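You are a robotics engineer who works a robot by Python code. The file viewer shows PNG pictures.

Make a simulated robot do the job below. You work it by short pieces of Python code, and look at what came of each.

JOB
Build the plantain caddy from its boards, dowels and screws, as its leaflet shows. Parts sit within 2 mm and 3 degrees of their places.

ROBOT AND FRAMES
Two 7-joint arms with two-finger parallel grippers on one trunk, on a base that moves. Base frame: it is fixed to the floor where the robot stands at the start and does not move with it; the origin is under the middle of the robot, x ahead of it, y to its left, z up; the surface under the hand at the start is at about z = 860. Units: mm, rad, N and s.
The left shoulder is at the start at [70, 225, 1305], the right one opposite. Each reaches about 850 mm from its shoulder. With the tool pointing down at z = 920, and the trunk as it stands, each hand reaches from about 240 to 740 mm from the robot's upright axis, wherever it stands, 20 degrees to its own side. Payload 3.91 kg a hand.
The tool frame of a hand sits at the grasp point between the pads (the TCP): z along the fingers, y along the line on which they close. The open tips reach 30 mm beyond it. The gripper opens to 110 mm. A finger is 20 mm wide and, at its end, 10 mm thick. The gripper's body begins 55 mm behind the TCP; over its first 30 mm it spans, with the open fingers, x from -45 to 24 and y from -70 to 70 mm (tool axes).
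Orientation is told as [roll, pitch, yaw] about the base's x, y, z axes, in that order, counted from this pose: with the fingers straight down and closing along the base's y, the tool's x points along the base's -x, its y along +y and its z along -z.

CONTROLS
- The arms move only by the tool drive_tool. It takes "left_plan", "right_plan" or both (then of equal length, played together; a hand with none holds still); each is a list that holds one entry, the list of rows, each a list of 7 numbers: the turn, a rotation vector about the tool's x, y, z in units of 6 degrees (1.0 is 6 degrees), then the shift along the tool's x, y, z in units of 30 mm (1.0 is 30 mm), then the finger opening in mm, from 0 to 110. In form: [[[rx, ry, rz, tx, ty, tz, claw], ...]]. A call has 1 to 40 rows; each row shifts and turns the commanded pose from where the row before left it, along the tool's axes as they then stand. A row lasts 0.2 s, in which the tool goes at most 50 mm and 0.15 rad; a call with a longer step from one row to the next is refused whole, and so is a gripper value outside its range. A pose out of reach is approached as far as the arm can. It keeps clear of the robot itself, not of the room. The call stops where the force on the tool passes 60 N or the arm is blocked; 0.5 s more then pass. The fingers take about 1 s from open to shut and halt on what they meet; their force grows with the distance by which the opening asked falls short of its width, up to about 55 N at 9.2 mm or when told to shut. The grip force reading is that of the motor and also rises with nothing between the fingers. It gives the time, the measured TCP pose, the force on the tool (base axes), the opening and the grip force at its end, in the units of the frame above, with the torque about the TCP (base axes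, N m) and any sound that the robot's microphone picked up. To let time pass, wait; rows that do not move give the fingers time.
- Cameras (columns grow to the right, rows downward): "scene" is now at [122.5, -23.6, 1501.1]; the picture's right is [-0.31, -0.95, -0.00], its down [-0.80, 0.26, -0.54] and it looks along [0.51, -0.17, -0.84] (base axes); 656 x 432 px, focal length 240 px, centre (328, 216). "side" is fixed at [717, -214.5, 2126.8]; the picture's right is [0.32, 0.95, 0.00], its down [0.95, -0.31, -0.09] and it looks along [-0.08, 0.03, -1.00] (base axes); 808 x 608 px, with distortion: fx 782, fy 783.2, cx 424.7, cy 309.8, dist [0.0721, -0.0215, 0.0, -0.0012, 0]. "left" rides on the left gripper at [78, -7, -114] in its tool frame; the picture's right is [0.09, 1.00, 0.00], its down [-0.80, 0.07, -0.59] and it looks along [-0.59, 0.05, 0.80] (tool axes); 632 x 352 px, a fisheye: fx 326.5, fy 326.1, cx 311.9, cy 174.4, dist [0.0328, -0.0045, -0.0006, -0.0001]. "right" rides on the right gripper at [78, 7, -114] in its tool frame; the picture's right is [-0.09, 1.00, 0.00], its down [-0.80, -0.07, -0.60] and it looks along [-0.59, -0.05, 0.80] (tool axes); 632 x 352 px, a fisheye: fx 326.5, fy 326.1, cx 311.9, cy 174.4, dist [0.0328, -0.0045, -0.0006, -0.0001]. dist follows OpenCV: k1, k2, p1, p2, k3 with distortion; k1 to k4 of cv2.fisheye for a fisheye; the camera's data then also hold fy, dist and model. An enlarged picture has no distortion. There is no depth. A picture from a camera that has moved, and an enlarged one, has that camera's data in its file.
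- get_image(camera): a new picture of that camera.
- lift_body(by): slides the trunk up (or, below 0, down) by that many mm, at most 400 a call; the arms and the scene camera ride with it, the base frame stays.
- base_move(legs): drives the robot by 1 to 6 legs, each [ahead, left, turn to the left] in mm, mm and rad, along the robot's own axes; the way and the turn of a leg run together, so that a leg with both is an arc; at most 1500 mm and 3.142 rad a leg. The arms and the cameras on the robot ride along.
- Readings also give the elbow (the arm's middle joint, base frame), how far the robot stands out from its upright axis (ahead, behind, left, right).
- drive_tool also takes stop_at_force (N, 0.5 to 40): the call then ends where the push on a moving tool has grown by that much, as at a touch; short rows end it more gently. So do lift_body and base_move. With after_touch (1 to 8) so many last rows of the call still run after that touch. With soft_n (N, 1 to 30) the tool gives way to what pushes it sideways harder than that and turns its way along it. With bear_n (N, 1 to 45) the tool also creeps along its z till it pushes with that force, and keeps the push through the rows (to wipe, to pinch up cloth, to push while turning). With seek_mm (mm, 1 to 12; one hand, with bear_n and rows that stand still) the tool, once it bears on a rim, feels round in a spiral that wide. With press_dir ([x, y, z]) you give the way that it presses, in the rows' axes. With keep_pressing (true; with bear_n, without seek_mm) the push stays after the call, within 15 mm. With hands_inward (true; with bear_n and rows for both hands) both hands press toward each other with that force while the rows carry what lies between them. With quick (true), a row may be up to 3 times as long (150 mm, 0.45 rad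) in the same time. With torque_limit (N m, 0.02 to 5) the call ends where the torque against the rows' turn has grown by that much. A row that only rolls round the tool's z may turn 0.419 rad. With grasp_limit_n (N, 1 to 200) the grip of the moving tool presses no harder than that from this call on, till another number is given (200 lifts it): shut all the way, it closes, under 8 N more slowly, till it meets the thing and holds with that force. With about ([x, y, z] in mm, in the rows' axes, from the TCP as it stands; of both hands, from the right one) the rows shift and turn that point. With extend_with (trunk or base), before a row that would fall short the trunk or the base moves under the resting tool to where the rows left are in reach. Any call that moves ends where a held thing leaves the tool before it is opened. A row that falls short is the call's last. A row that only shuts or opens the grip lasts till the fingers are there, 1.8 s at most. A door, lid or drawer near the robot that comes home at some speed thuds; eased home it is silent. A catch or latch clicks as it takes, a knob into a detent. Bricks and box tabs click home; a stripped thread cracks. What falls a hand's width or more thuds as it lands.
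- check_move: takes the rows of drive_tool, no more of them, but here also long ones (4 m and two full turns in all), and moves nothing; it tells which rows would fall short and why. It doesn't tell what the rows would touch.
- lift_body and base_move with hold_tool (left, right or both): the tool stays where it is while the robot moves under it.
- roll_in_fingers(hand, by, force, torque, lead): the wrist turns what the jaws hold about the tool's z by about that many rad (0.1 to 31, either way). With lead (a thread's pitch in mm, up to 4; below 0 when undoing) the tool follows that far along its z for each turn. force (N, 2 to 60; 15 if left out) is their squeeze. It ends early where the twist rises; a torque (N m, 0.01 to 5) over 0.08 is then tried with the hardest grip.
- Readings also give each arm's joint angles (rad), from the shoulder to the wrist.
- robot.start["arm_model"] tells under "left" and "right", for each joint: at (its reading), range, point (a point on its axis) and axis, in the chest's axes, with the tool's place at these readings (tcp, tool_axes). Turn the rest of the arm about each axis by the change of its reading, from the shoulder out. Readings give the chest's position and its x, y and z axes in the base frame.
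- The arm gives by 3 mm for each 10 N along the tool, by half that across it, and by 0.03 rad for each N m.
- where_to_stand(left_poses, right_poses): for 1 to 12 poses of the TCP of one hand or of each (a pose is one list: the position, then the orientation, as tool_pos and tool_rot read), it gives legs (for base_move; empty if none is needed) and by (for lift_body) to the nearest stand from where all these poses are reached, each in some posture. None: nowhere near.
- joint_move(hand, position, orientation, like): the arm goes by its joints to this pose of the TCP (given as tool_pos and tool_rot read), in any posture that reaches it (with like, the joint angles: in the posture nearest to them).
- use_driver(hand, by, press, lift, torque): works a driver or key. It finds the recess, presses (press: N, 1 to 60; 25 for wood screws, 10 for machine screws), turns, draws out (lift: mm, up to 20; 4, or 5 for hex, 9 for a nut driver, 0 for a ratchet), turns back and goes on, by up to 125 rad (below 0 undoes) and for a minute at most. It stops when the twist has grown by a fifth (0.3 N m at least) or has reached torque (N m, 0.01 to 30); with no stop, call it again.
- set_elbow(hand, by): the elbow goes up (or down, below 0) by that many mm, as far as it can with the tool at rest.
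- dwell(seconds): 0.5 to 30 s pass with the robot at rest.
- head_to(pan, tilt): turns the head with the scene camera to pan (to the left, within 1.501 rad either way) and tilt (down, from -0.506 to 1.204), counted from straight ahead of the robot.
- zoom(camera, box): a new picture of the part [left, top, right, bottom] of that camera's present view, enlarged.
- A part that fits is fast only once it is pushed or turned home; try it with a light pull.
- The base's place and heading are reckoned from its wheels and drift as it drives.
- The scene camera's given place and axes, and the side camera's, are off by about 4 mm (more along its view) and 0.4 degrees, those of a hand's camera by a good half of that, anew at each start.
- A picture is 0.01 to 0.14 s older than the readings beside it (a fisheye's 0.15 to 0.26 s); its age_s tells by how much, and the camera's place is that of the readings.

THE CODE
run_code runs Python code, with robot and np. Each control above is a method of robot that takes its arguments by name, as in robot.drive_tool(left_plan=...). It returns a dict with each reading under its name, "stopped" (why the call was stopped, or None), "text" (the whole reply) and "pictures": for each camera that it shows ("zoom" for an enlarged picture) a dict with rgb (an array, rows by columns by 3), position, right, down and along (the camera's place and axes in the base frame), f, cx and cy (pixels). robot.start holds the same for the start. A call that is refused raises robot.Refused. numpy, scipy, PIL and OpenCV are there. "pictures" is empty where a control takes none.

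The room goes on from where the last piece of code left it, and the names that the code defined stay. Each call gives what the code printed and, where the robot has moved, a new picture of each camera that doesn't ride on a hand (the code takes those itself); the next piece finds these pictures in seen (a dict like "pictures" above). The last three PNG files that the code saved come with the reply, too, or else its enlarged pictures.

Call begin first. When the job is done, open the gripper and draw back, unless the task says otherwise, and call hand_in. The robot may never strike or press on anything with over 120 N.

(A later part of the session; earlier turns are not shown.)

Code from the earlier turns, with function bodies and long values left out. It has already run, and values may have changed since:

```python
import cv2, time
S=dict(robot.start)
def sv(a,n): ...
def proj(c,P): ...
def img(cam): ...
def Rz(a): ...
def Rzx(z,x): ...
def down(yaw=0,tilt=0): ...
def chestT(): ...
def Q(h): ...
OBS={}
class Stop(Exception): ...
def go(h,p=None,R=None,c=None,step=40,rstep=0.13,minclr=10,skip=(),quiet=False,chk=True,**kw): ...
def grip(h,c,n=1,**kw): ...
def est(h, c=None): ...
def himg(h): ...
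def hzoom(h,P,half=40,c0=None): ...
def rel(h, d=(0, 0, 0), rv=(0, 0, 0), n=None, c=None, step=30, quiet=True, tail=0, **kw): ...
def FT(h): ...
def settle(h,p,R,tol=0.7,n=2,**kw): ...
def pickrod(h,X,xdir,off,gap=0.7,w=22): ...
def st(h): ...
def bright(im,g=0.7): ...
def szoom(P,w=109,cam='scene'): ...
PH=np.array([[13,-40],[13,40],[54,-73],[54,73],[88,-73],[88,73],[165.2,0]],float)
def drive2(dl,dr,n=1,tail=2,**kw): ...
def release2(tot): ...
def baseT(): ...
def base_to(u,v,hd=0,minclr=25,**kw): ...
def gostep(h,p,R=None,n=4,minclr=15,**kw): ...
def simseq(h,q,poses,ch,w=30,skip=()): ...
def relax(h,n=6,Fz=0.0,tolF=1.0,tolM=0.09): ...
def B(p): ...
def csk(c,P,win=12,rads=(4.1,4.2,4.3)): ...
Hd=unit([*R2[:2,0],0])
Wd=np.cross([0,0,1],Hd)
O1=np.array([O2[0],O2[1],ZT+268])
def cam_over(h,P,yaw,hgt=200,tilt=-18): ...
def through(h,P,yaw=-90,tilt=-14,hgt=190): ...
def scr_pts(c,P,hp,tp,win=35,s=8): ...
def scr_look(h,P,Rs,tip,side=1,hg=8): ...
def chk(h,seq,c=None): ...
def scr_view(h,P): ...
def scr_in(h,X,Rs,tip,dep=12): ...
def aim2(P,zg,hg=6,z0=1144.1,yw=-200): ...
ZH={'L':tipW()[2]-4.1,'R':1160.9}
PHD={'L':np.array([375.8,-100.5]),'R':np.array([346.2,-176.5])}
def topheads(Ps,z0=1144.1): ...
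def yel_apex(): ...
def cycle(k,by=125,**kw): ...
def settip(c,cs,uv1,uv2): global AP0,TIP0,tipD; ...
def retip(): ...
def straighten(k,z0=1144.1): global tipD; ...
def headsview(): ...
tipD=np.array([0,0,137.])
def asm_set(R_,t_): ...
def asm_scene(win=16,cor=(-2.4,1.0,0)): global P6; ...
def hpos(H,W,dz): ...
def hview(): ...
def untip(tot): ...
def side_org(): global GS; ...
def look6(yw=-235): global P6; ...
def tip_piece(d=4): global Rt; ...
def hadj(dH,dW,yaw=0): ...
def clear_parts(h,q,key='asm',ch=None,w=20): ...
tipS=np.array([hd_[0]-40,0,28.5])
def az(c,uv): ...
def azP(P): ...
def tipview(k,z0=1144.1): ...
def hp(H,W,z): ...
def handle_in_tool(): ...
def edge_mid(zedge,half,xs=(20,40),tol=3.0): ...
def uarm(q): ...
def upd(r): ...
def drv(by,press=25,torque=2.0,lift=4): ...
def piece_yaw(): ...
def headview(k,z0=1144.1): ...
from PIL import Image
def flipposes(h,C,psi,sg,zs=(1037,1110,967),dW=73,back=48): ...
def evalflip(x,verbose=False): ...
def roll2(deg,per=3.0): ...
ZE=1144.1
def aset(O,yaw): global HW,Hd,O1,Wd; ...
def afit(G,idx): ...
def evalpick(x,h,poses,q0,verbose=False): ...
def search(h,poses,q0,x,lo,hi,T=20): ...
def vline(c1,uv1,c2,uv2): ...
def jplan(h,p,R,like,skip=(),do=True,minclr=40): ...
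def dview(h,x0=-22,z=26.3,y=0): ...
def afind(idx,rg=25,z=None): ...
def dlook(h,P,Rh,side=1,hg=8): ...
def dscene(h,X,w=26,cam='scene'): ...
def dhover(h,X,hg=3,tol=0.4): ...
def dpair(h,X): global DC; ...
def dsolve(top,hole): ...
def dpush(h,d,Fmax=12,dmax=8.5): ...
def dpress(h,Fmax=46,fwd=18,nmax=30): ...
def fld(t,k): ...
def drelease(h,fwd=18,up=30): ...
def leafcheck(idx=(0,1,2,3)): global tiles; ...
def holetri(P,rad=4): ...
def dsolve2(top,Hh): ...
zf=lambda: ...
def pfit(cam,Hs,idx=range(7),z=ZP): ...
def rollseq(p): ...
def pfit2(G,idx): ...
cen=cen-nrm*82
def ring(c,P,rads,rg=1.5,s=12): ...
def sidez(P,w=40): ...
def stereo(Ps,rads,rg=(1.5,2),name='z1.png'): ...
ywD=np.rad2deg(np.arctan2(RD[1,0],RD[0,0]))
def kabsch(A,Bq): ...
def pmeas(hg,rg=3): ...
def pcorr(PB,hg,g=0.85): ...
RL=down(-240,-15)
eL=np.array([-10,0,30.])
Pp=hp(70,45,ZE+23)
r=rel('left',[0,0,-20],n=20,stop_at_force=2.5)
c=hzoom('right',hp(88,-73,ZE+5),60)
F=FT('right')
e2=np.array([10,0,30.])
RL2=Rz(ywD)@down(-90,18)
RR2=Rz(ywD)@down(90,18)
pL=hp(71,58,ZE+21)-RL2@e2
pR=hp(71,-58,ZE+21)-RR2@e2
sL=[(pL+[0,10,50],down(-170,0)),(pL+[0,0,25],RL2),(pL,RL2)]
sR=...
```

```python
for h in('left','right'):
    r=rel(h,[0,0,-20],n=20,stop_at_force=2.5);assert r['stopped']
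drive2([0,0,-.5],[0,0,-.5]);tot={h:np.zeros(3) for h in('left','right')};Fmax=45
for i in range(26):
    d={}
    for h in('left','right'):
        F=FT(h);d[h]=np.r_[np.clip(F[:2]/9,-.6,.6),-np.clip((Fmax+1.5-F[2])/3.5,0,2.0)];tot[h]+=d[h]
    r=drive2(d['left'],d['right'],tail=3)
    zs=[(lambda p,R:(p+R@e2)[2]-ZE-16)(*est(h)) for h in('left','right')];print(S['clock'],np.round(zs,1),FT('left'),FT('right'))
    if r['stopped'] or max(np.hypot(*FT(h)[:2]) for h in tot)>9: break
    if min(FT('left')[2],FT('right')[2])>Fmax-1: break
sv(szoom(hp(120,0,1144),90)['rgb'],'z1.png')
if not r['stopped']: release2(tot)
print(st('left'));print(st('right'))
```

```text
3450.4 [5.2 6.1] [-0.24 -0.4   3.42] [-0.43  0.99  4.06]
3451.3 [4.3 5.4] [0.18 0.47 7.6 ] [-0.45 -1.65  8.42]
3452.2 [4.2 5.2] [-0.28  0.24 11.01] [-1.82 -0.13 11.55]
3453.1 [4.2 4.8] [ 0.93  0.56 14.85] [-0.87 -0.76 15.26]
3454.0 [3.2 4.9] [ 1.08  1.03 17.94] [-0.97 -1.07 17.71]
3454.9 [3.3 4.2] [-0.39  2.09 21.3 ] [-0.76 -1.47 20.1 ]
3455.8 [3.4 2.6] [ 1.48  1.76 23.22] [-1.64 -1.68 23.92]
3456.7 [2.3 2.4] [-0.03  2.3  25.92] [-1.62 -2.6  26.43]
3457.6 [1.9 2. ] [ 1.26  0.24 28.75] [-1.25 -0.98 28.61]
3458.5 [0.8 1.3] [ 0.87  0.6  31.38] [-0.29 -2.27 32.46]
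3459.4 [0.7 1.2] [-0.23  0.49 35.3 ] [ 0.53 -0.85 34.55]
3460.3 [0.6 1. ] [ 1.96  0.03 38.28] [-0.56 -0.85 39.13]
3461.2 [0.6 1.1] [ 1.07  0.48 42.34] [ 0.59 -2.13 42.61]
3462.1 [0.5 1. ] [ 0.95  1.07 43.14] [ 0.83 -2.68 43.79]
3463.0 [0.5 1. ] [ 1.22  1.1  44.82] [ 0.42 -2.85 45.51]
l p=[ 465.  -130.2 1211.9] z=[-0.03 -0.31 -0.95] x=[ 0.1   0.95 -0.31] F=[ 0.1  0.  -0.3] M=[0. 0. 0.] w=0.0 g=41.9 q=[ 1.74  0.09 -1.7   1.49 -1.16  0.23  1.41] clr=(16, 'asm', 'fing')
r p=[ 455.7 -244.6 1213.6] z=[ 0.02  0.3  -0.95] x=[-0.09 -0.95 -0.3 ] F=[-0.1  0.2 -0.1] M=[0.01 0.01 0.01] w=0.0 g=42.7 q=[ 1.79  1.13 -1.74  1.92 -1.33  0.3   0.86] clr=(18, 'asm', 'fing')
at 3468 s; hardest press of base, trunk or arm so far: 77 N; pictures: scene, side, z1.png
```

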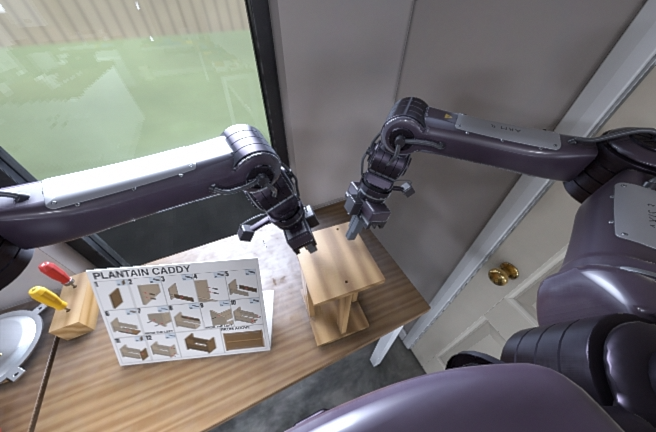

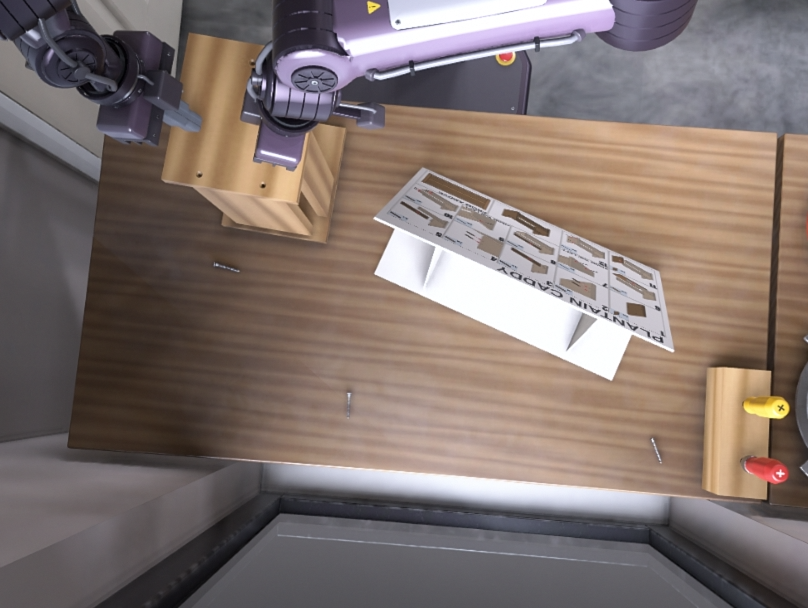

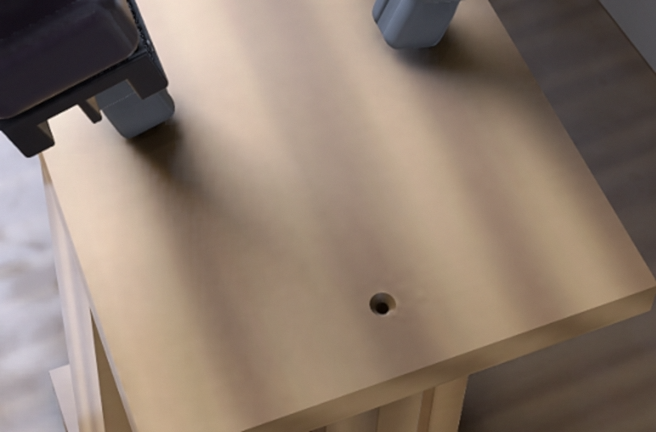

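```python
ZTOP=ZE+16;aset(O1,ywD)
go('left',pL+[0,30,70],down(-170,0),skip=('asm',))
go('right',pR+[0,-30,50],Rzx([0.1,0.6,-1],[1,-1,0]),skip=('asm',));go('right',[430,-340,1240.],Rzx([0.1,1,-0.5],[1,0,0]))
go('right',[400,-335,1149.],Rzx(Wd,-Hd))
c=himg('right');print(c['position'])
c=hzoom('right',hp(71,-81,ZE),60);sv(bright(c['rgb']),'z1.png')
c=hzoom('right',hp(160,-8,ZE),30);sv(bright(c['rgb']),'z2.png')
sv(cv2.resize(bright(img('right')['rgb']),None,fx=2,fy=2),'z3.png')
```

```text
l p=[ 464.7  -97.8 1266.3] z=[ 0. -0. -1.] x=[0.98 0.17 0.  ] F=[ 1.  -0.8  0.4] M=[-0.01  0.03  0.02] w=0.0 g=42.0 q=[ 2.15 -0.11 -1.96  1.43 -1.2   0.63  0.21] clr=(79, 'asm', 'fing')
r p=[ 452.5 -274.2 1247.3] z=[ 0.08  0.51 -0.85] x=[ 0.77 -0.58 -0.27] F=[-0.1  0.5 -0.3] M=[-0.01  0.03  0.01] w=0.0 g=42.4 q=[ 1.92  1.32 -1.81  1.9  -1.25  0.52 -0.22] clr=(52, 'asm', 'fing')
r p=[ 430.1 -339.  1240.8] z=[ 0.09  0.89 -0.45] x=[ 1.   -0.08  0.04] F=[ 0.3  0.5 -0.1] M=[ 0.01 -0.03  0.  ] w=0.0 g=42.8 q=[ 1.77  1.49 -1.9   1.62 -1.1   1.08 -1.24] clr=(69, 'asm', 'fing')
r p=[ 400.4 -335.3 1149.1] z=[0.09 1.   0.  ] x=[ 1.   -0.09 -0.01] F=[-0.1 -0.3  0.4] M=[ 0.02 -0.   -0.04] w=0.0 g=42.4 q=[ 0.74  1.4  -1.47  1.45  0.14  1.5  -0.59] clr=(36, 'asm', 'fing')
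[ 465.66 -456.3  1138.76]
at 3476 s; hardest press of base, trunk or arm so far: 77 N; pictures: scene, side, z1.png, z2.png, z3.png
```

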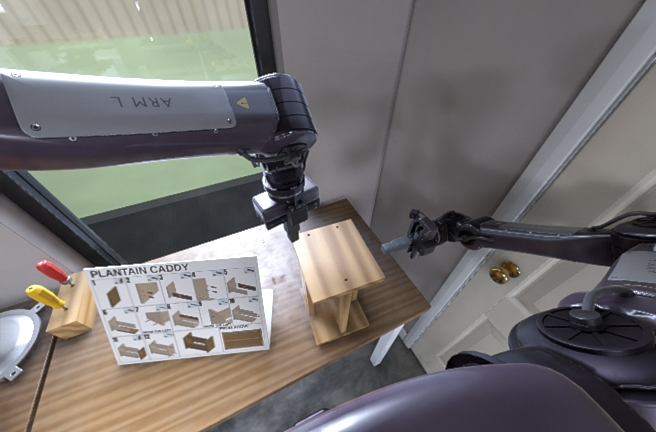

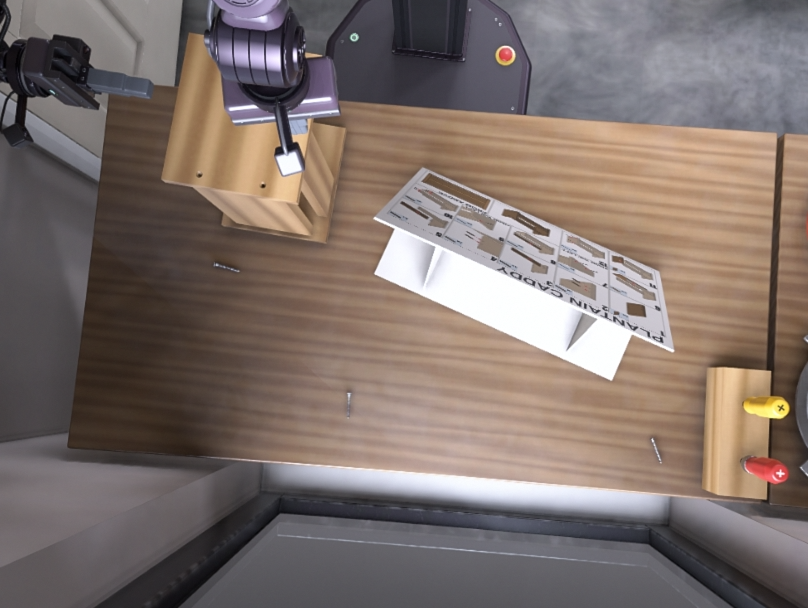

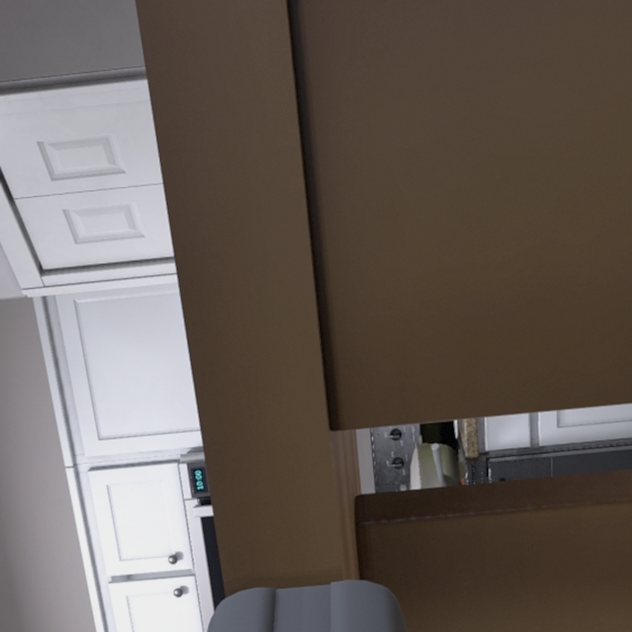

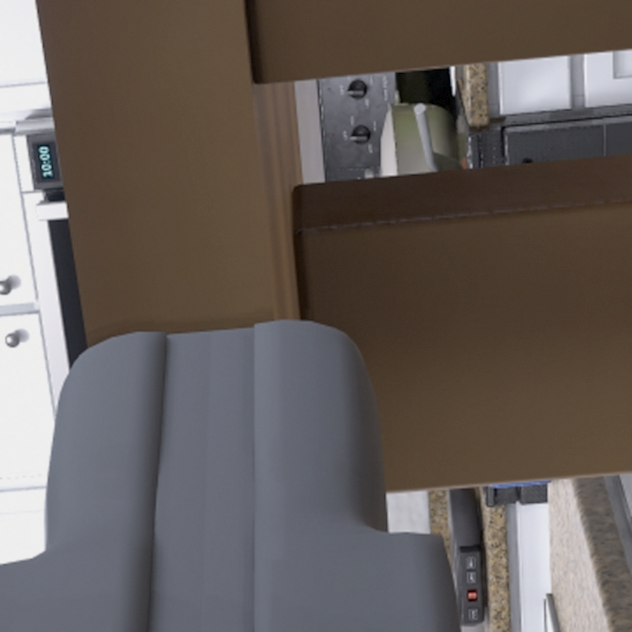

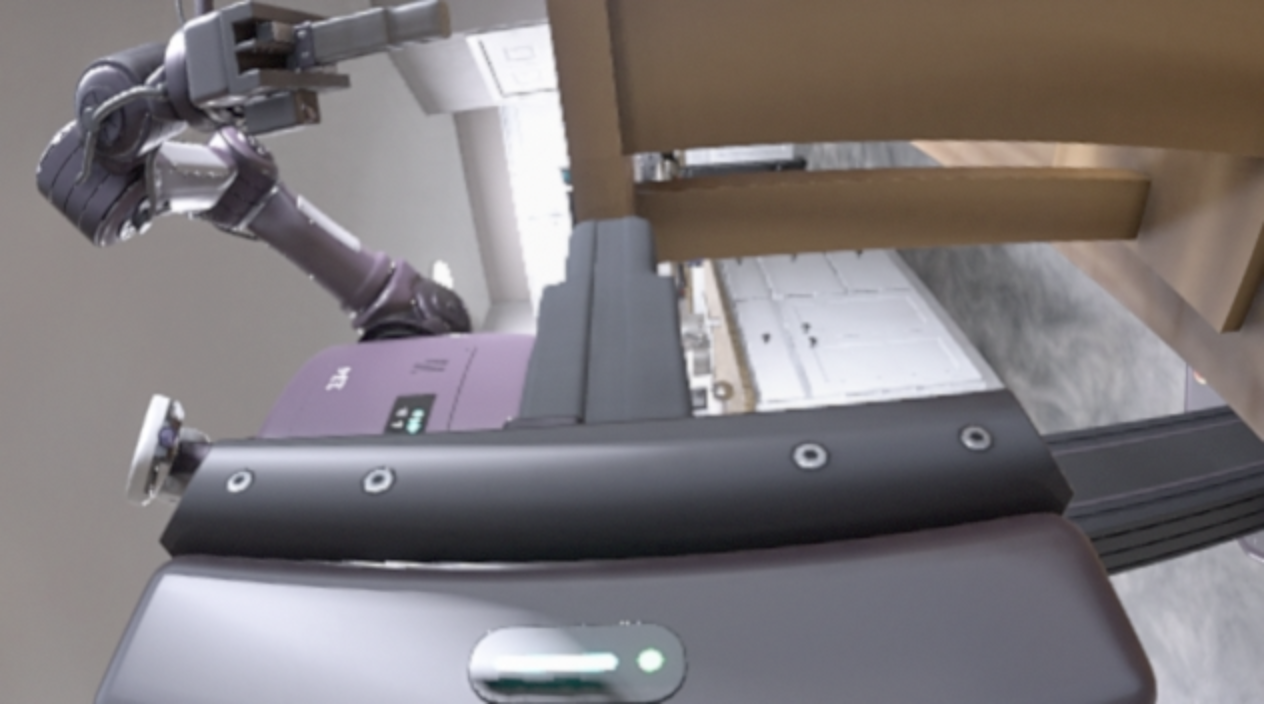

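```python
print(PHD,ZH,tipD,tipS)
sv(img('left')['rgb'],'a.png')
```

```text
{'L': array([ 378.37, -104.07]), 'R': array([ 347.77, -176.86]), 'H': array([ 507.61, -200.32])} {'L': 1143.9048890060083, 'R': 1144.0, 'H': 1143.8} [  0.53   0.06 137.34] [-26.51   0.    28.5 ]
at 3476 s; hardest press of base, trunk or arm so far: 77 N; pictures: a.png
```

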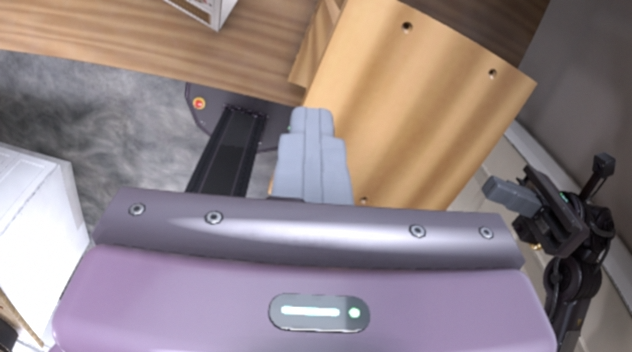

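```python
ZB=ZE+16
go('right',[400,-345,1200.],quiet=True)
ims=[];HB={}
for i,yw in((1,-170),(0,-150),(6,-130)):
    P=hp(*PH[i][:2],ZB)+[-2.5,0.5,0]
    p,R=cam_over('left',P,yw,190,-14);print(i,np.round(p),chk('left',[(p,R)])[1][:150])
    try:
        X,im=through('left',P,yaw=yw);HB[i]=X;ims.append(im)
    except Stop as e: print('skip',str(e)[:100])
sv(np.hstack(ims),'z1.png')
```

```text
1 [ 472. -167. 1215.] left hand would fall short: row 3 (row 3: the arm would meet the robot's body; short by 10.0 mm and 0.035 rad; another posture of the arm reaches the 
skip left hand would fall short: row 3 (row 3: the arm would meet the robot's body; short by 10.0 mm and 
0 [ 472. -262. 1215.] left hand would fall short: row 2, 3, 4, 5 (row 2: the arm would meet the robot's body; short by 20.0 mm and 0.052 rad; no clear posture reaches the l
skip left hand would fall short: row 2, 3, 4, 5 (row 2: the arm would meet the robot's body; short by 20.
6 [ 337. -219. 1215.] left hand would fall short: row 3, 4, 5, 6 (row 3: the arm would meet the robot's body; short by 15.0 mm and 0.07 rad; no clear posture reaches the la
skip left hand would fall short: row 3, 4, 5, 6 (row 3: the arm would meet the robot's body; short by 15.
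Traceback (most recent call last):
  File "code329", line 10, in <module>
    sv(np.hstack(ims),'z1.png')
       ~~~~~~~~~^^^^^
ValueError: need at least one array to concatenate
at 3477 s; hardest press of base, trunk or arm so far: 77 N; pictures: scene, side
```

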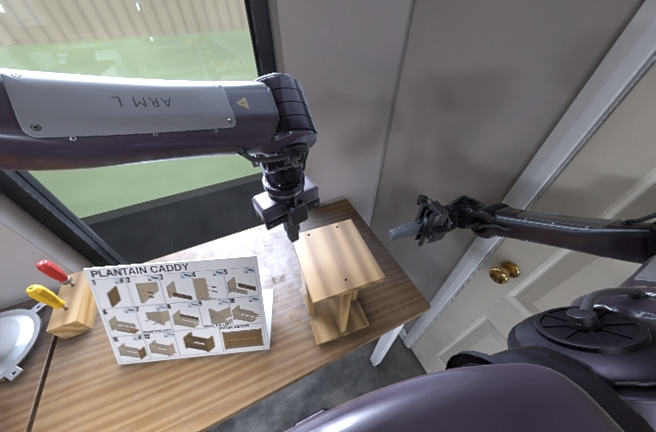

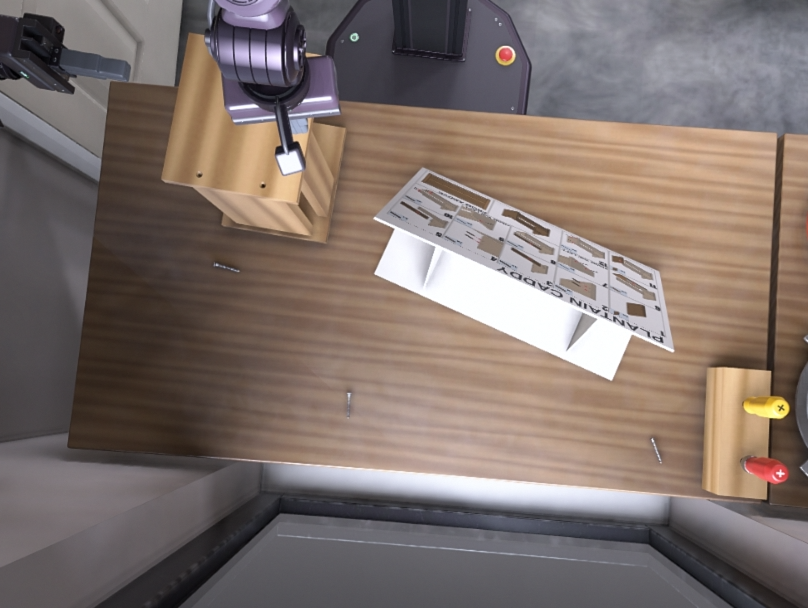

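```python
go('left',[500,-40,1290],down(-235,-40));go('left',[490,110,1300.],down(-255,-80));go('left',B((360,290,1300)),down(-255,-85))
go('right',[440,-320,1260.],Rzx([0.1,1,-0.6],[1,0,0]))
ims=[];HB={}
for i,yw in((1,250),(0,250),(6,230)):
    P=hp(*PH[i][:2],ZB)+[-2.5,0.5,0]
    p,R=cam_over('right',P,yw,200,-18);print(i,np.round(p),chk('right',[(p,R)])[1][:150])
    try:
        X,im=through('right',P,yaw=yw,tilt=-18,hgt=200);HB[i]=X;ims.append(im)
    except Stop as e: print('skip',str(e)[:100])
print(st('right'))
sv(np.hstack(ims) if ims else img('right')['rgb'],'z1.png')
```

```text
l p=[ 500.7  -39.8 1290.4] z=[ 0.37 -0.52 -0.77] x=[ 0.44 -0.63  0.64] F=[-0.4 -0.3 -0.4] M=[-0.02  0.01  0.03] w=0.0 g=41.8 q=[ 2.28  0.48 -2.15  2.05 -0.53  0.01 -0.84] clr=(113, 'asm', 'fing')
l p=[ 492.4  108.2 1299.9] z=[ 0.25 -0.95 -0.17] x=[ 0.04 -0.17  0.98] F=[-1.   0.  -0.1] M=[-0.04  0.   -0.01] w=0.0 g=42.0 q=[ 1.85  1.36 -2.17  2.12  0.05  0.5  -1.81] clr=(168, 'leaf', 'fing')
l p=[ 390.2  289.8 1300.2] z=[ 0.26 -0.96 -0.08] x=[ 0.02 -0.08  1.  ] F=[-0.5 -0.2 -0.6] M=[0.   0.02 0.03] w=0.0 g=42.1 q=[ 1.72  2.03 -1.96  2.13 -0.38  1.07 -2.17] clr=(266, 'leaf', 'fing')
r p=[ 439.4 -321.3 1259.7] z=[ 0.09  0.85 -0.52] x=[ 1.   -0.08  0.04] F=[0.3 0.1 0.4] M=[0.01 0.   0.01] w=0.0 g=42.2 q=[ 1.61  1.47 -1.64  1.67 -1.15  0.98 -1.17] clr=(72, 'asm', 'fing')
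1 [ 497. -184. 1228.] every row is in reach
[ 518.56 -152.53 1160.1 ] [ 1.45 -0.41  0.  ]
0 [ 490. -264. 1228.] every row is in reach
[ 510.76 -233.65 1160.1 ] [ 1.7  -0.15  0.  ]
6 [ 332. -200. 1228.] right hand would fall short: row 5 (row 5: joint 4 at its end (1 is at the shoulder); short by 11.0 mm and 0.017 rad; the last pose is in reach with t
skip right hand would fall short: row 5 (row 5: joint 4 at its end (1 is at the shoulder); short by 11.0 
r p=[ 489.3 -266.  1229.6] z=[ 0.1   0.29 -0.95] x=[0.32 0.89 0.31] F=[-0.9 -0.  -0.2] M=[ 0.05 -0.02  0.  ] w=0.0 g=42.5 q=[ 1.9   1.11 -1.82  1.82 -1.31  0.32 -2.1 ] clr=(41, 'asm', 'fing')
at 3490 s; hardest press of base, trunk or arm so far: 77 N; pictures: scene, side, z1.png
```

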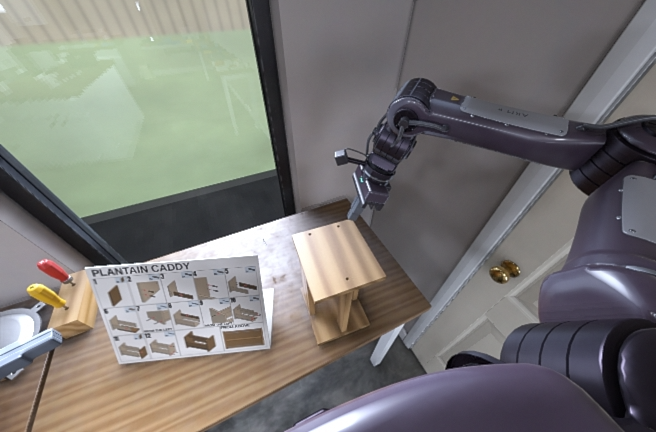

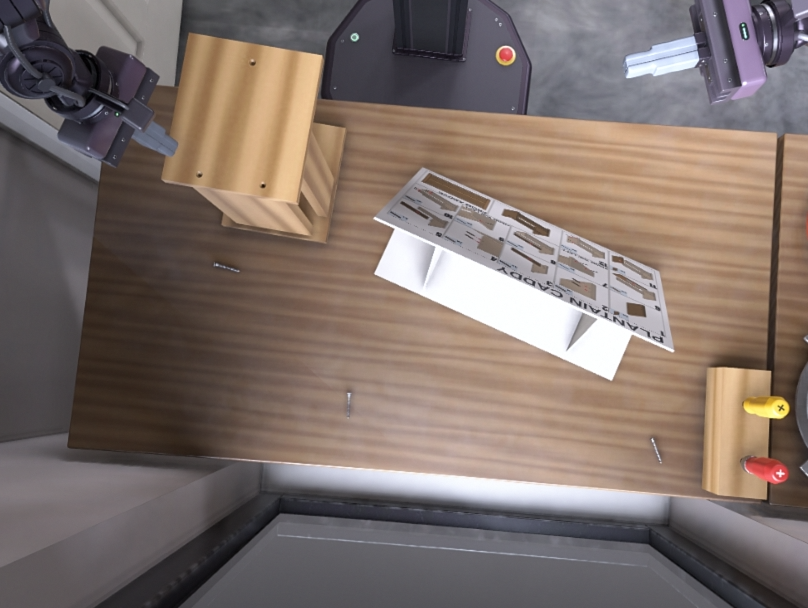

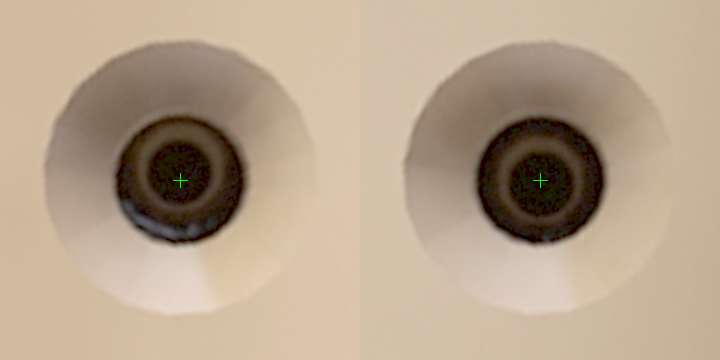

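```python
O_keep=O1.copy()
for dlt,dy in(((0,0),0),((-24,8),0),((-18,12),-12)):
    cen=hp(94,0,ZE) if dlt==(0,0) else cen
    aset(cen+Rz(dy)@(O_keep-cen)+[*dlt,0],ywD+dy)
    print(dlt,dy,[np.round(hp(H,W,0)[:2]) for H in(-1.4,189) for W in(-85,85)])
    Pq=[((590,-272,891),down(83),('table',)),((600,-290,960),down(83),('table',))]
    x=search('right',Pq,[1.3,1.0,-2,1.4,-1,0.0,0.5],[120,-40,10,1400],[0,-200,-30,1250],[175,150,40,1434],T=8)
aset(O_keep,ywD)
sv(img('right')['rgb'],'a.png')
```

```text
(0, 0) 0 [array([ 523., -278.]), array([ 539., -109.]), array([ 334., -260.]), array([350., -91.])]
[ 164. -168.    7. 1333.] (-12, (-12, 'asm', 'body', 0), np.float64(0.19), np.float64(0.0))
right 0 [ 1.31  0.67 -1.84  1.74 -1.17 -0.27  1.28] (-12, 'asm', 'body') 0.0
right 1 [ 1.48  0.76 -1.84  1.87 -1.28 -0.15  1.33] (0, 'asm', 'body') 0.0
(-24, 8) 0 [array([ 499., -270.]), array([ 515., -101.]), array([ 310., -252.]), array([326., -83.])]
[ 166.  -32.   23. 1398.] (13, (13, 'asm', 'body', 0), np.float64(0.5), np.float64(0.0))
right 0 [ 1.08  1.36 -1.93  1.84 -0.76 -0.29  0.89] (13, 'asm', 'body') 0.0
right 1 [ 1.17  1.54 -1.82  1.97 -0.97 -0.25  0.88] (25, 'asm', 'body') 0.0
(-18, 12) -12 [array([ 484., -282.]), array([ 535., -120.]), array([ 302., -225.]), array([353., -63.])]
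[ 140.  -20.   -1. 1373.] (21, (21, 'asm', 'body', 0), np.float64(0.28), np.float64(0.0))
right 0 [ 1.27  0.77 -1.88  1.51 -1.04 -0.18  0.82] (21, 'asm', 'body') 0.0
right 1 [ 1.4   0.86 -1.83  1.61 -1.18 -0.13  0.84] (36, 'asm', 'body') 0.0
at 3490 s; hardest press of base, trunk or arm so far: 77 N; pictures: a.png
```

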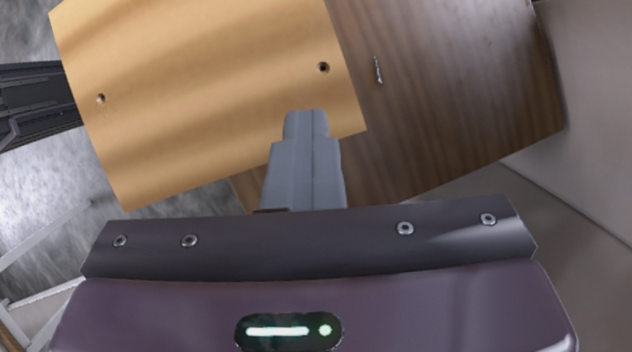

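```python
Rg=Rzx(Wd,[0,0,1]);cor=np.array([-2.5,0,0])
go('right',hp(71,-135,1235)+cor,Rz(-5)@Rg,c=73)
gostep('right',hp(71,-132,990)+cor,Rg,n=3,minclr=5);settle('right',hp(71,-130,990)+cor,Rg)
c=himg('right');im=bright(c['rgb']).copy()
for H in(39,103):
    for z in(880,920,960,1000,1040): cv2.circle(im,tuple(np.int32(proj(c,hp(H,-81,z)+cor))),2,(255,0,0),-1)
sv(cv2.resize(im,None,fx=2,fy=2),'a.png')
```

```text
r p=[ 444.2 -318.2 1232.9] z=[ 0.18  0.98 -0.01] x=[0.   0.01 1.  ] F=[0.2 0.1 0.1] M=[-0.01  0.02  0.03] w=73.3 g=0.0 q=[ 1.21  1.48 -1.8   1.59  0.39  1.34 -1.78] clr=(69, 'asm', 'fing')
r p=[ 445.1 -317.5  989.5] z=[0.1  0.99 0.01] x=[-0.01 -0.01  1.  ] F=[ 0.3 -0.4  0.5] M=[-0.02 -0.03  0.02] w=73.3 g=0.1 q=[ 0.57  0.72 -1.38  0.52  0.51  1.78 -1.96] clr=(14, 'asm', 'fing')
at 3498 s; hardest press of base, trunk or arm so far: 77 N; pictures: scene, side, a.png
```

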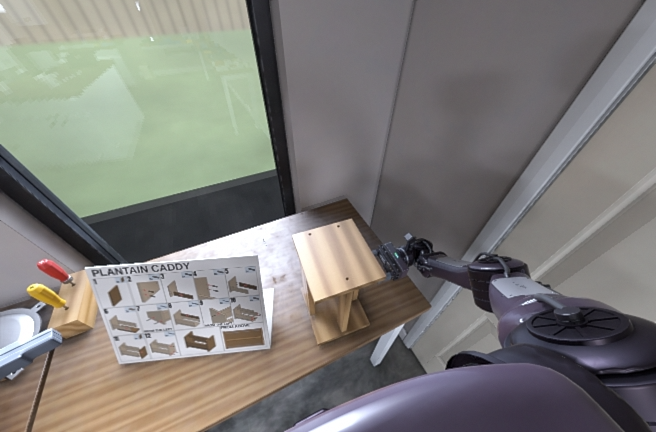

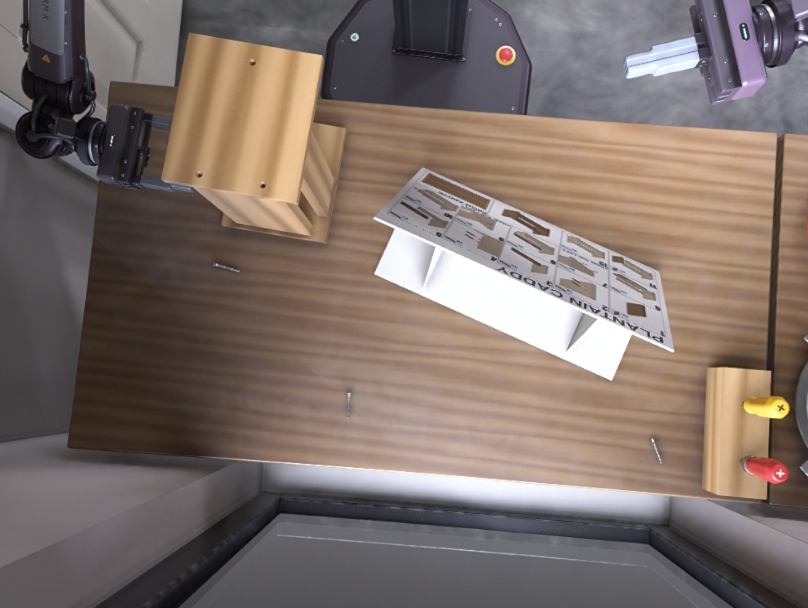

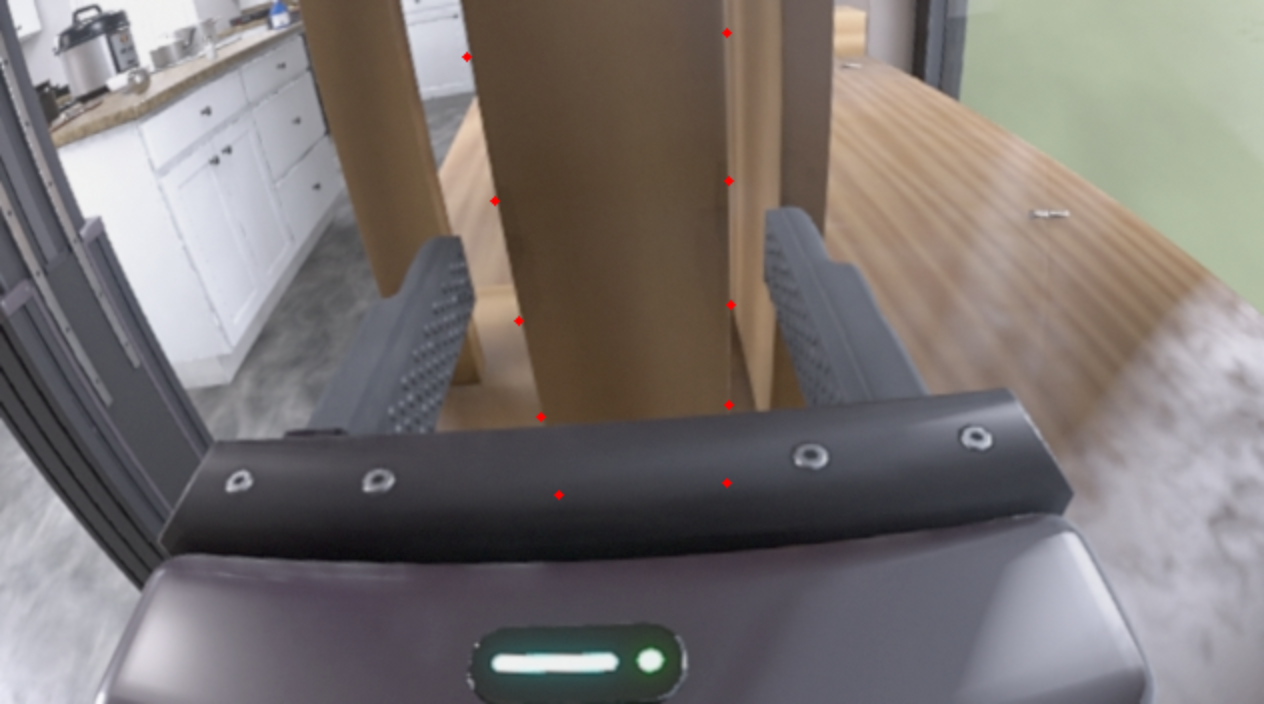

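```python
cor=np.array([-1.5,0,0])
go('right',hp(71,-100,990)+cor,Rg,skip=('asm',),step=15,quiet=True);settle('right',hp(71,-100,990)+cor,Rg)
r=rel('right',20*Wd,n=5,stop_at_force=3);assert not r['stopped']
grip('right',0);grip('right',0,n=2);print(st('right'))
rel('right',[-25,8,0],n=12,tail=3);print(st('right'))
relax('right',n=2)
grip('right',73);grip('right',73)
rel('right',-52*Wd,step=12,tail=1)
aset(O1+[-24,8,0],ywD)
go('right',[440,-320,1260],Rz(-5)@Rg,c=20,minclr=0)
def bfind(rg=12):
    global HB
    Ps=[hp(*PH[i][:2],ZB) for i in(0,1,6)];res=[csk(szoom(P,60),P,rg+6) for P in Ps];G=np.array([r[0] for r in res]);print([round(r[2],1) for r in res],(G-Ps)[:,:2].round(1).tolist())
    sv(np.hstack([cv2.resize(r[3],(250,250)) for r in res]),'z0.png');afit(G-[0,0,16],[0,1,6]);HB={i:hp(*PH[i][:2],ZB) for i in(0,1,6)}
bfind()
```

```text
r p=[ 449.1 -266.9  989.5] z=[ 0.09  1.   -0.  ] x=[-0.  0.  1.] F=[-1.2 -0.7  0.4] M=[ 0.38 -0.1   0.06] w=63.7 g=54.8 q=[ 0.6   0.76 -1.51  0.72  0.64  1.59 -1.87] clr=(-36, 'asm', 'fing')
r p=[ 428.4 -259.6  989.9] z=[ 0.11  0.99 -0.01] x=[-0.    0.01  1.  ] F=[ 4.5 -3.1  0.4] M=[-0.31  0.07 -0.53] w=63.7 g=54.8 q=[ 0.58  0.84 -1.58  0.86  0.73  1.5  -1.85] clr=(-40, 'asm', 'fing')
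relaxed [ 2.41 -1.85  0.33] [-0.12  0.   -0.46]
r p=[ 440.6 -320.3 1260.9] z=[ 0.18  0.98 -0.  ] x=[0. 0. 1.] F=[-0.1  0.2  0.3] M=[0.   0.02 0.  ] w=20.4 g=0.1 q=[ 1.42  1.55 -1.94  1.66  0.3   1.33 -1.79] clr=(74, 'wall', 'upper')
[3.8, 4.1, 3.8] [[3.2, -1.8], [5.4, -1.9], [4.6, 1.8]]
O [ 510.13 -187.68 1144.1 ] yaw -6.94 resid(H,W) [[0.05, -0.01], [-0.15, 0.06], [0.1, -0.05]]
at 3515 s; hardest press of base, trunk or arm so far: 77 N; pictures: scene, side, z0.png
```

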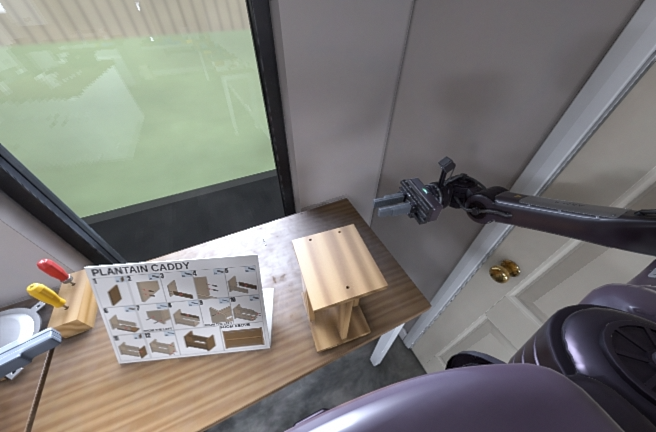

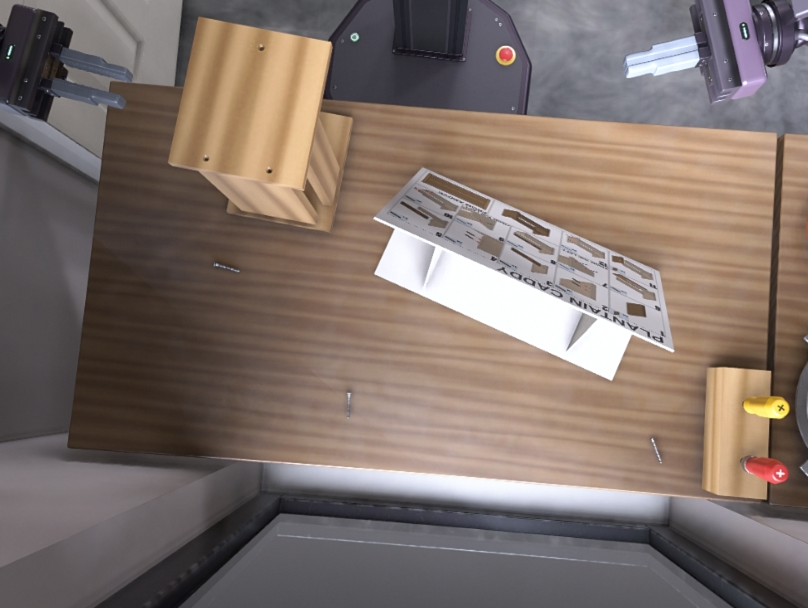

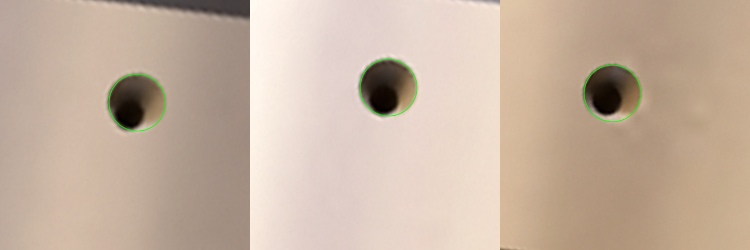

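```python
base_to(150,-25,6)
upd(robot.head_to(pan=-0.6,tilt=0.95))
bfind(16)
seq=[(np.array([660,-340,1200.]),down(215,-40)),(np.array([660,-340,1080.]),down(150,-5)),(np.array([640,-320,1000.]),down(83)),(np.array([600,-288,935.]),down(83))]
print(chk('right',seq),simseq('right',Q('right'),seq,chestT(),20))
```

```text
base [153.9 -26.1   5.7] (48, 'wall', 'upper', 'right') None
[3.5, 3.8, 1.9] [[0.5, -1.5], [0.9, -1.5], [13.8, 11.1]]
O [ 514.37 -190.17 1144.1 ] yaw -11.67 resid(H,W) [[0.52, -0.72], [6.7, -0.91], [-7.22, 1.63]]
(33, 'every row is in reach') (array([ 1.1 ,  0.99, -1.73,  1.57, -1.02, -0.25,  0.76]), np.float64(0.0), (25, 'asm', 'body'), np.float64(0.14))
at 3518 s; hardest press of base, trunk or arm so far: 77 N; pictures: scene, side, z0.png
```

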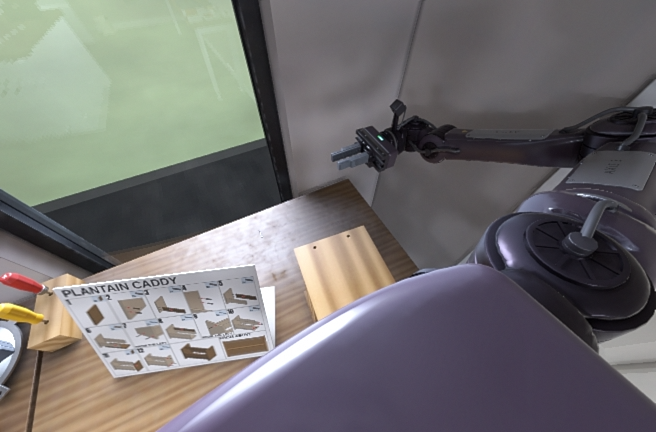

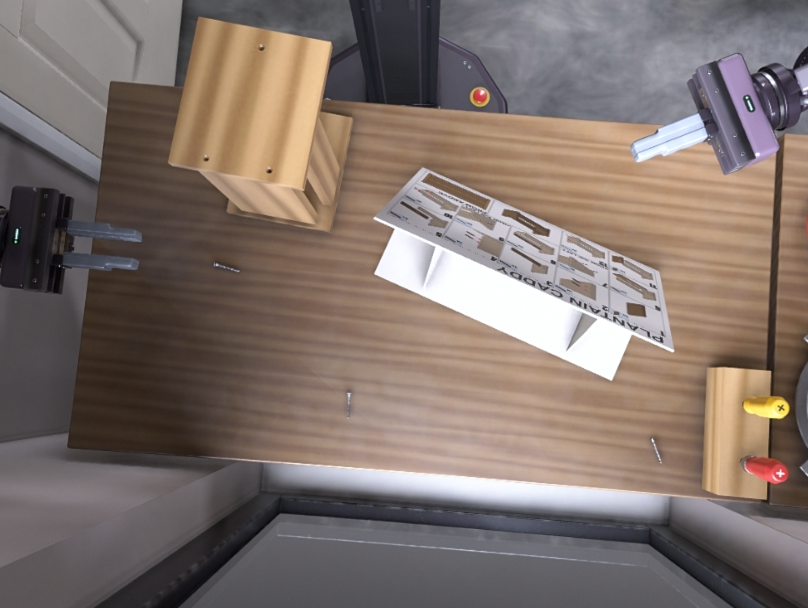

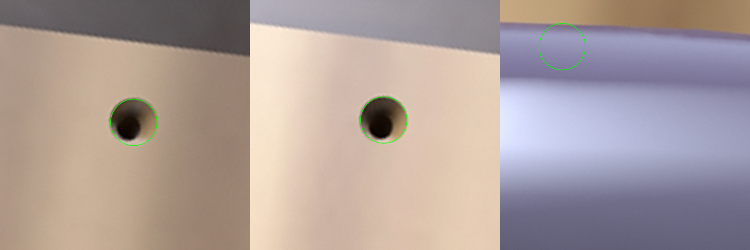

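```python
import inspect
aset(np.array([510.8,-189.2]),-7.2)
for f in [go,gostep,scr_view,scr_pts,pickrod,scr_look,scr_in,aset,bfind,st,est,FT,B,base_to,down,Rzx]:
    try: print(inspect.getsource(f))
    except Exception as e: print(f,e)
print(seq)
st()
im=robot.get_image(camera='side')['pictures']['side']['rgb']
from PIL import Image
Image.fromarray(im).save('s.png')
```

```text
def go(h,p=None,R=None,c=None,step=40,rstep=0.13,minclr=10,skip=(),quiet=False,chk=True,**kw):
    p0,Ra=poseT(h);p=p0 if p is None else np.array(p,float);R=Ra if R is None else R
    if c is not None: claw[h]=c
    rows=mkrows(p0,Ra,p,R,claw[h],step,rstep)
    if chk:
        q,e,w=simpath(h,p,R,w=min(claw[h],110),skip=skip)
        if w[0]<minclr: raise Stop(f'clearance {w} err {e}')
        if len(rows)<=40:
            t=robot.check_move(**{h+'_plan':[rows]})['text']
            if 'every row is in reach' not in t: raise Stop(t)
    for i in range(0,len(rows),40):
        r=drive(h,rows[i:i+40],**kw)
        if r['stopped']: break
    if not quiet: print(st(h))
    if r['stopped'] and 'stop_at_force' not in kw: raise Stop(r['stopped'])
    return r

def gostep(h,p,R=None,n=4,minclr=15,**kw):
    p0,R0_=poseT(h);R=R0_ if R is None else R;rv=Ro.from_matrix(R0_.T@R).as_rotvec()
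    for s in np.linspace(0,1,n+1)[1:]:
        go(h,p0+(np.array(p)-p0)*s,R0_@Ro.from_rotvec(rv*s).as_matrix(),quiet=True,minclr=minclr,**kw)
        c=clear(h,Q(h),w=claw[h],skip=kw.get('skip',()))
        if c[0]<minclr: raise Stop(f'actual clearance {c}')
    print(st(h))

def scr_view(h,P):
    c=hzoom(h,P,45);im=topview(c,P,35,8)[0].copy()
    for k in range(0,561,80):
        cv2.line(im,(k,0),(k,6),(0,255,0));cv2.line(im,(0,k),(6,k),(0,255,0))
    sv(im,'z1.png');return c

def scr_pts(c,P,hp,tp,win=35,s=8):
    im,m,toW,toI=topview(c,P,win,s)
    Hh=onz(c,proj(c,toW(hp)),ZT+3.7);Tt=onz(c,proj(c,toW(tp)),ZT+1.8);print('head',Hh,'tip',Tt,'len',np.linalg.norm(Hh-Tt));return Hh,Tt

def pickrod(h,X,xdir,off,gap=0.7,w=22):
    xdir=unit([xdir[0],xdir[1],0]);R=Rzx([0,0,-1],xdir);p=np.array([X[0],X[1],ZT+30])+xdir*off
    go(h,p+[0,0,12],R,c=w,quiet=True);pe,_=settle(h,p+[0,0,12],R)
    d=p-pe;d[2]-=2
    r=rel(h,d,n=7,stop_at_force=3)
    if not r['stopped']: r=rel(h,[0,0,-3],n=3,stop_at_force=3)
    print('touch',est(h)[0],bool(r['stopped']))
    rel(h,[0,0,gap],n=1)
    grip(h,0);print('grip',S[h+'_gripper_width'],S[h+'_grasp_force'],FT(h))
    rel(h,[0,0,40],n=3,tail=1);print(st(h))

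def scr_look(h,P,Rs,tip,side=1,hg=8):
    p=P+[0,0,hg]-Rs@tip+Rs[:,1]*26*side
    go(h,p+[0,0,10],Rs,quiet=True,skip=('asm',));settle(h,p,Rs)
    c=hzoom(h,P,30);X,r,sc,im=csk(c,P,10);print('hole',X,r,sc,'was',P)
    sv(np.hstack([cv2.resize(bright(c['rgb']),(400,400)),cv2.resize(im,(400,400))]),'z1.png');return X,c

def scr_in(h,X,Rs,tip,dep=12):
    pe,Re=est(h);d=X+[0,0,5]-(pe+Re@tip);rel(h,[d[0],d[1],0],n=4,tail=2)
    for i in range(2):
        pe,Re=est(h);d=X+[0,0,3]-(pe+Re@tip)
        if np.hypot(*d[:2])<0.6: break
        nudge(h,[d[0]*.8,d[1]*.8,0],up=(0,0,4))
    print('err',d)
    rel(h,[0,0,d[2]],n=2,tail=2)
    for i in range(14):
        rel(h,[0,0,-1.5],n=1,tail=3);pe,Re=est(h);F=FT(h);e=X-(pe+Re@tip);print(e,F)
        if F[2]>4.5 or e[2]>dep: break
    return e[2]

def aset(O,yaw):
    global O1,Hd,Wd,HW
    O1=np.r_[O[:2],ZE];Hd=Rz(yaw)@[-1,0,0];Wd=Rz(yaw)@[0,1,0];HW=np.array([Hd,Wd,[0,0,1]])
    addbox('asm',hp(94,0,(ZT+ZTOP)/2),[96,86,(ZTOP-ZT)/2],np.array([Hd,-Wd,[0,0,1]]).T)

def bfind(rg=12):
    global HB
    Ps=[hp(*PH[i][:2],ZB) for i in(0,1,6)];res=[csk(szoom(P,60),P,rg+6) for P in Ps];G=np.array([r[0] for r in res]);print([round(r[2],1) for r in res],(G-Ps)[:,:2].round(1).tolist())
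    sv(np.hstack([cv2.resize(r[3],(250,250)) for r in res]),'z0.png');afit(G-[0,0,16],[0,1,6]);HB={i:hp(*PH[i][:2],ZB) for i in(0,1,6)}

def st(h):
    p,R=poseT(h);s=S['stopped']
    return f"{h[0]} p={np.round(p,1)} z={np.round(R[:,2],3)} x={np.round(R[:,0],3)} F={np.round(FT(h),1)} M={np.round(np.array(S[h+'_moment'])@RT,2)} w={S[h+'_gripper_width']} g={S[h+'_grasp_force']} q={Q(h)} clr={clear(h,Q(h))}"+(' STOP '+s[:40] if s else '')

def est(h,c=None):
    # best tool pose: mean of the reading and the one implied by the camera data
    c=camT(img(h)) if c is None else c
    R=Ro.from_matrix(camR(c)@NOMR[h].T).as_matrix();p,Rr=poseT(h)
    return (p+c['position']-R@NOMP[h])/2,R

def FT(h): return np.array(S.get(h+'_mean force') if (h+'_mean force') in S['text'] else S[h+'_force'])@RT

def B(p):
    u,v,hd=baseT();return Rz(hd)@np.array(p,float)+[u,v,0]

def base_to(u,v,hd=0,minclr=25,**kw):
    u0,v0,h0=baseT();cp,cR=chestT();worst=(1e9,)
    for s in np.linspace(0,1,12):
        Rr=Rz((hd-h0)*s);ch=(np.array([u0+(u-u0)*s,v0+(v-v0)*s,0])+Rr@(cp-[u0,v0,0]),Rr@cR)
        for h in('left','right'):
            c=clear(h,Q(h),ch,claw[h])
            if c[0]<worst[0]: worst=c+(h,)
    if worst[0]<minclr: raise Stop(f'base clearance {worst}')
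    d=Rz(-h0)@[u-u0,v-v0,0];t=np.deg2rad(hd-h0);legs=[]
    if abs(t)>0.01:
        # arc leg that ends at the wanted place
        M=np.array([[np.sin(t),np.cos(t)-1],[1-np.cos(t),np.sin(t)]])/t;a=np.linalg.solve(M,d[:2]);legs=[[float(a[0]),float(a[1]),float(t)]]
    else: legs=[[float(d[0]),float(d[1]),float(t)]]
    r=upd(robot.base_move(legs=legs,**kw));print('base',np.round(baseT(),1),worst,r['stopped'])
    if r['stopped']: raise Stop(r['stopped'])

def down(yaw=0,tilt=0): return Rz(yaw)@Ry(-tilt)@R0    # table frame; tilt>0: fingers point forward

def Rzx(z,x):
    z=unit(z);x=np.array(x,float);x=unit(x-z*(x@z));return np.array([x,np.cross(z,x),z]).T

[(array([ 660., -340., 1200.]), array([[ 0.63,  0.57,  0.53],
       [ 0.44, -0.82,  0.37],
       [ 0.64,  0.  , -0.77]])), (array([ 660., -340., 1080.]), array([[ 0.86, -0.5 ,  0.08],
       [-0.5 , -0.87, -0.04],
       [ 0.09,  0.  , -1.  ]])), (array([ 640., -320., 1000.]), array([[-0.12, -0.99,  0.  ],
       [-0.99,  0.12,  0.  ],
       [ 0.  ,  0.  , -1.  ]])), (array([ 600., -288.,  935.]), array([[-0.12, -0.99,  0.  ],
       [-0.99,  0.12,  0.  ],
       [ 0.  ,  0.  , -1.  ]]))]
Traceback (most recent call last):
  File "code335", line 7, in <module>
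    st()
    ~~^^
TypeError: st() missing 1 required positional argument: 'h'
at 3518 s; hardest press of base, trunk or arm so far: 77 N; pictures: none, as the robot has not moved
```

```python
print(st('right'));print(st('left'));print(baseT())
print(OBS.keys() if isinstance(OBS,dict) else OBS)
im=robot.get_image(camera='side')['pictures']['side']['rgb']
Image.fromarray(im).save('s.png')
im=robot.get_image(camera='scene')['pictures']['scene']['rgb']
Image.fromarray(im).save('s2.png')
```

```text
r p=[ 624.9 -294.4 1259.6] z=[ 0.03  1.   -0.01] x=[-0.    0.01  1.  ] F=[-0.7 -0.5  0.1] M=[ 0.03  0.03 -0.03] w=20.4 g=0.0 q=[ 1.42  1.55 -1.94  1.66  0.3   1.33 -1.79] clr=(47, 'wall', 'upper')
l p=[ 480.2  301.6 1299.4] z=[ 0.4  -0.91 -0.09] x=[ 0.03 -0.08  1.  ] F=[ 0.1 -0.8  1.3] M=[-0.    0.01  0.02] w=0.0 g=42.1 q=[ 1.69  2.03 -1.93  2.14 -0.36  1.08 -2.14] clr=(209, 'leaf', 'fing')
(np.float64(153.74975889646896), np.float64(-26.05346523694413), np.float64(5.749241235034527))
dict_keys(['table', 'wall', 'back', 'leaf', 'leafrib', 'knob', 'block', 'red', 'asm', 'yellow', 'backR', 'backL'])
at 3518 s; hardest press of base, trunk or arm so far: 77 N; pictures: s.png, s2.png
```

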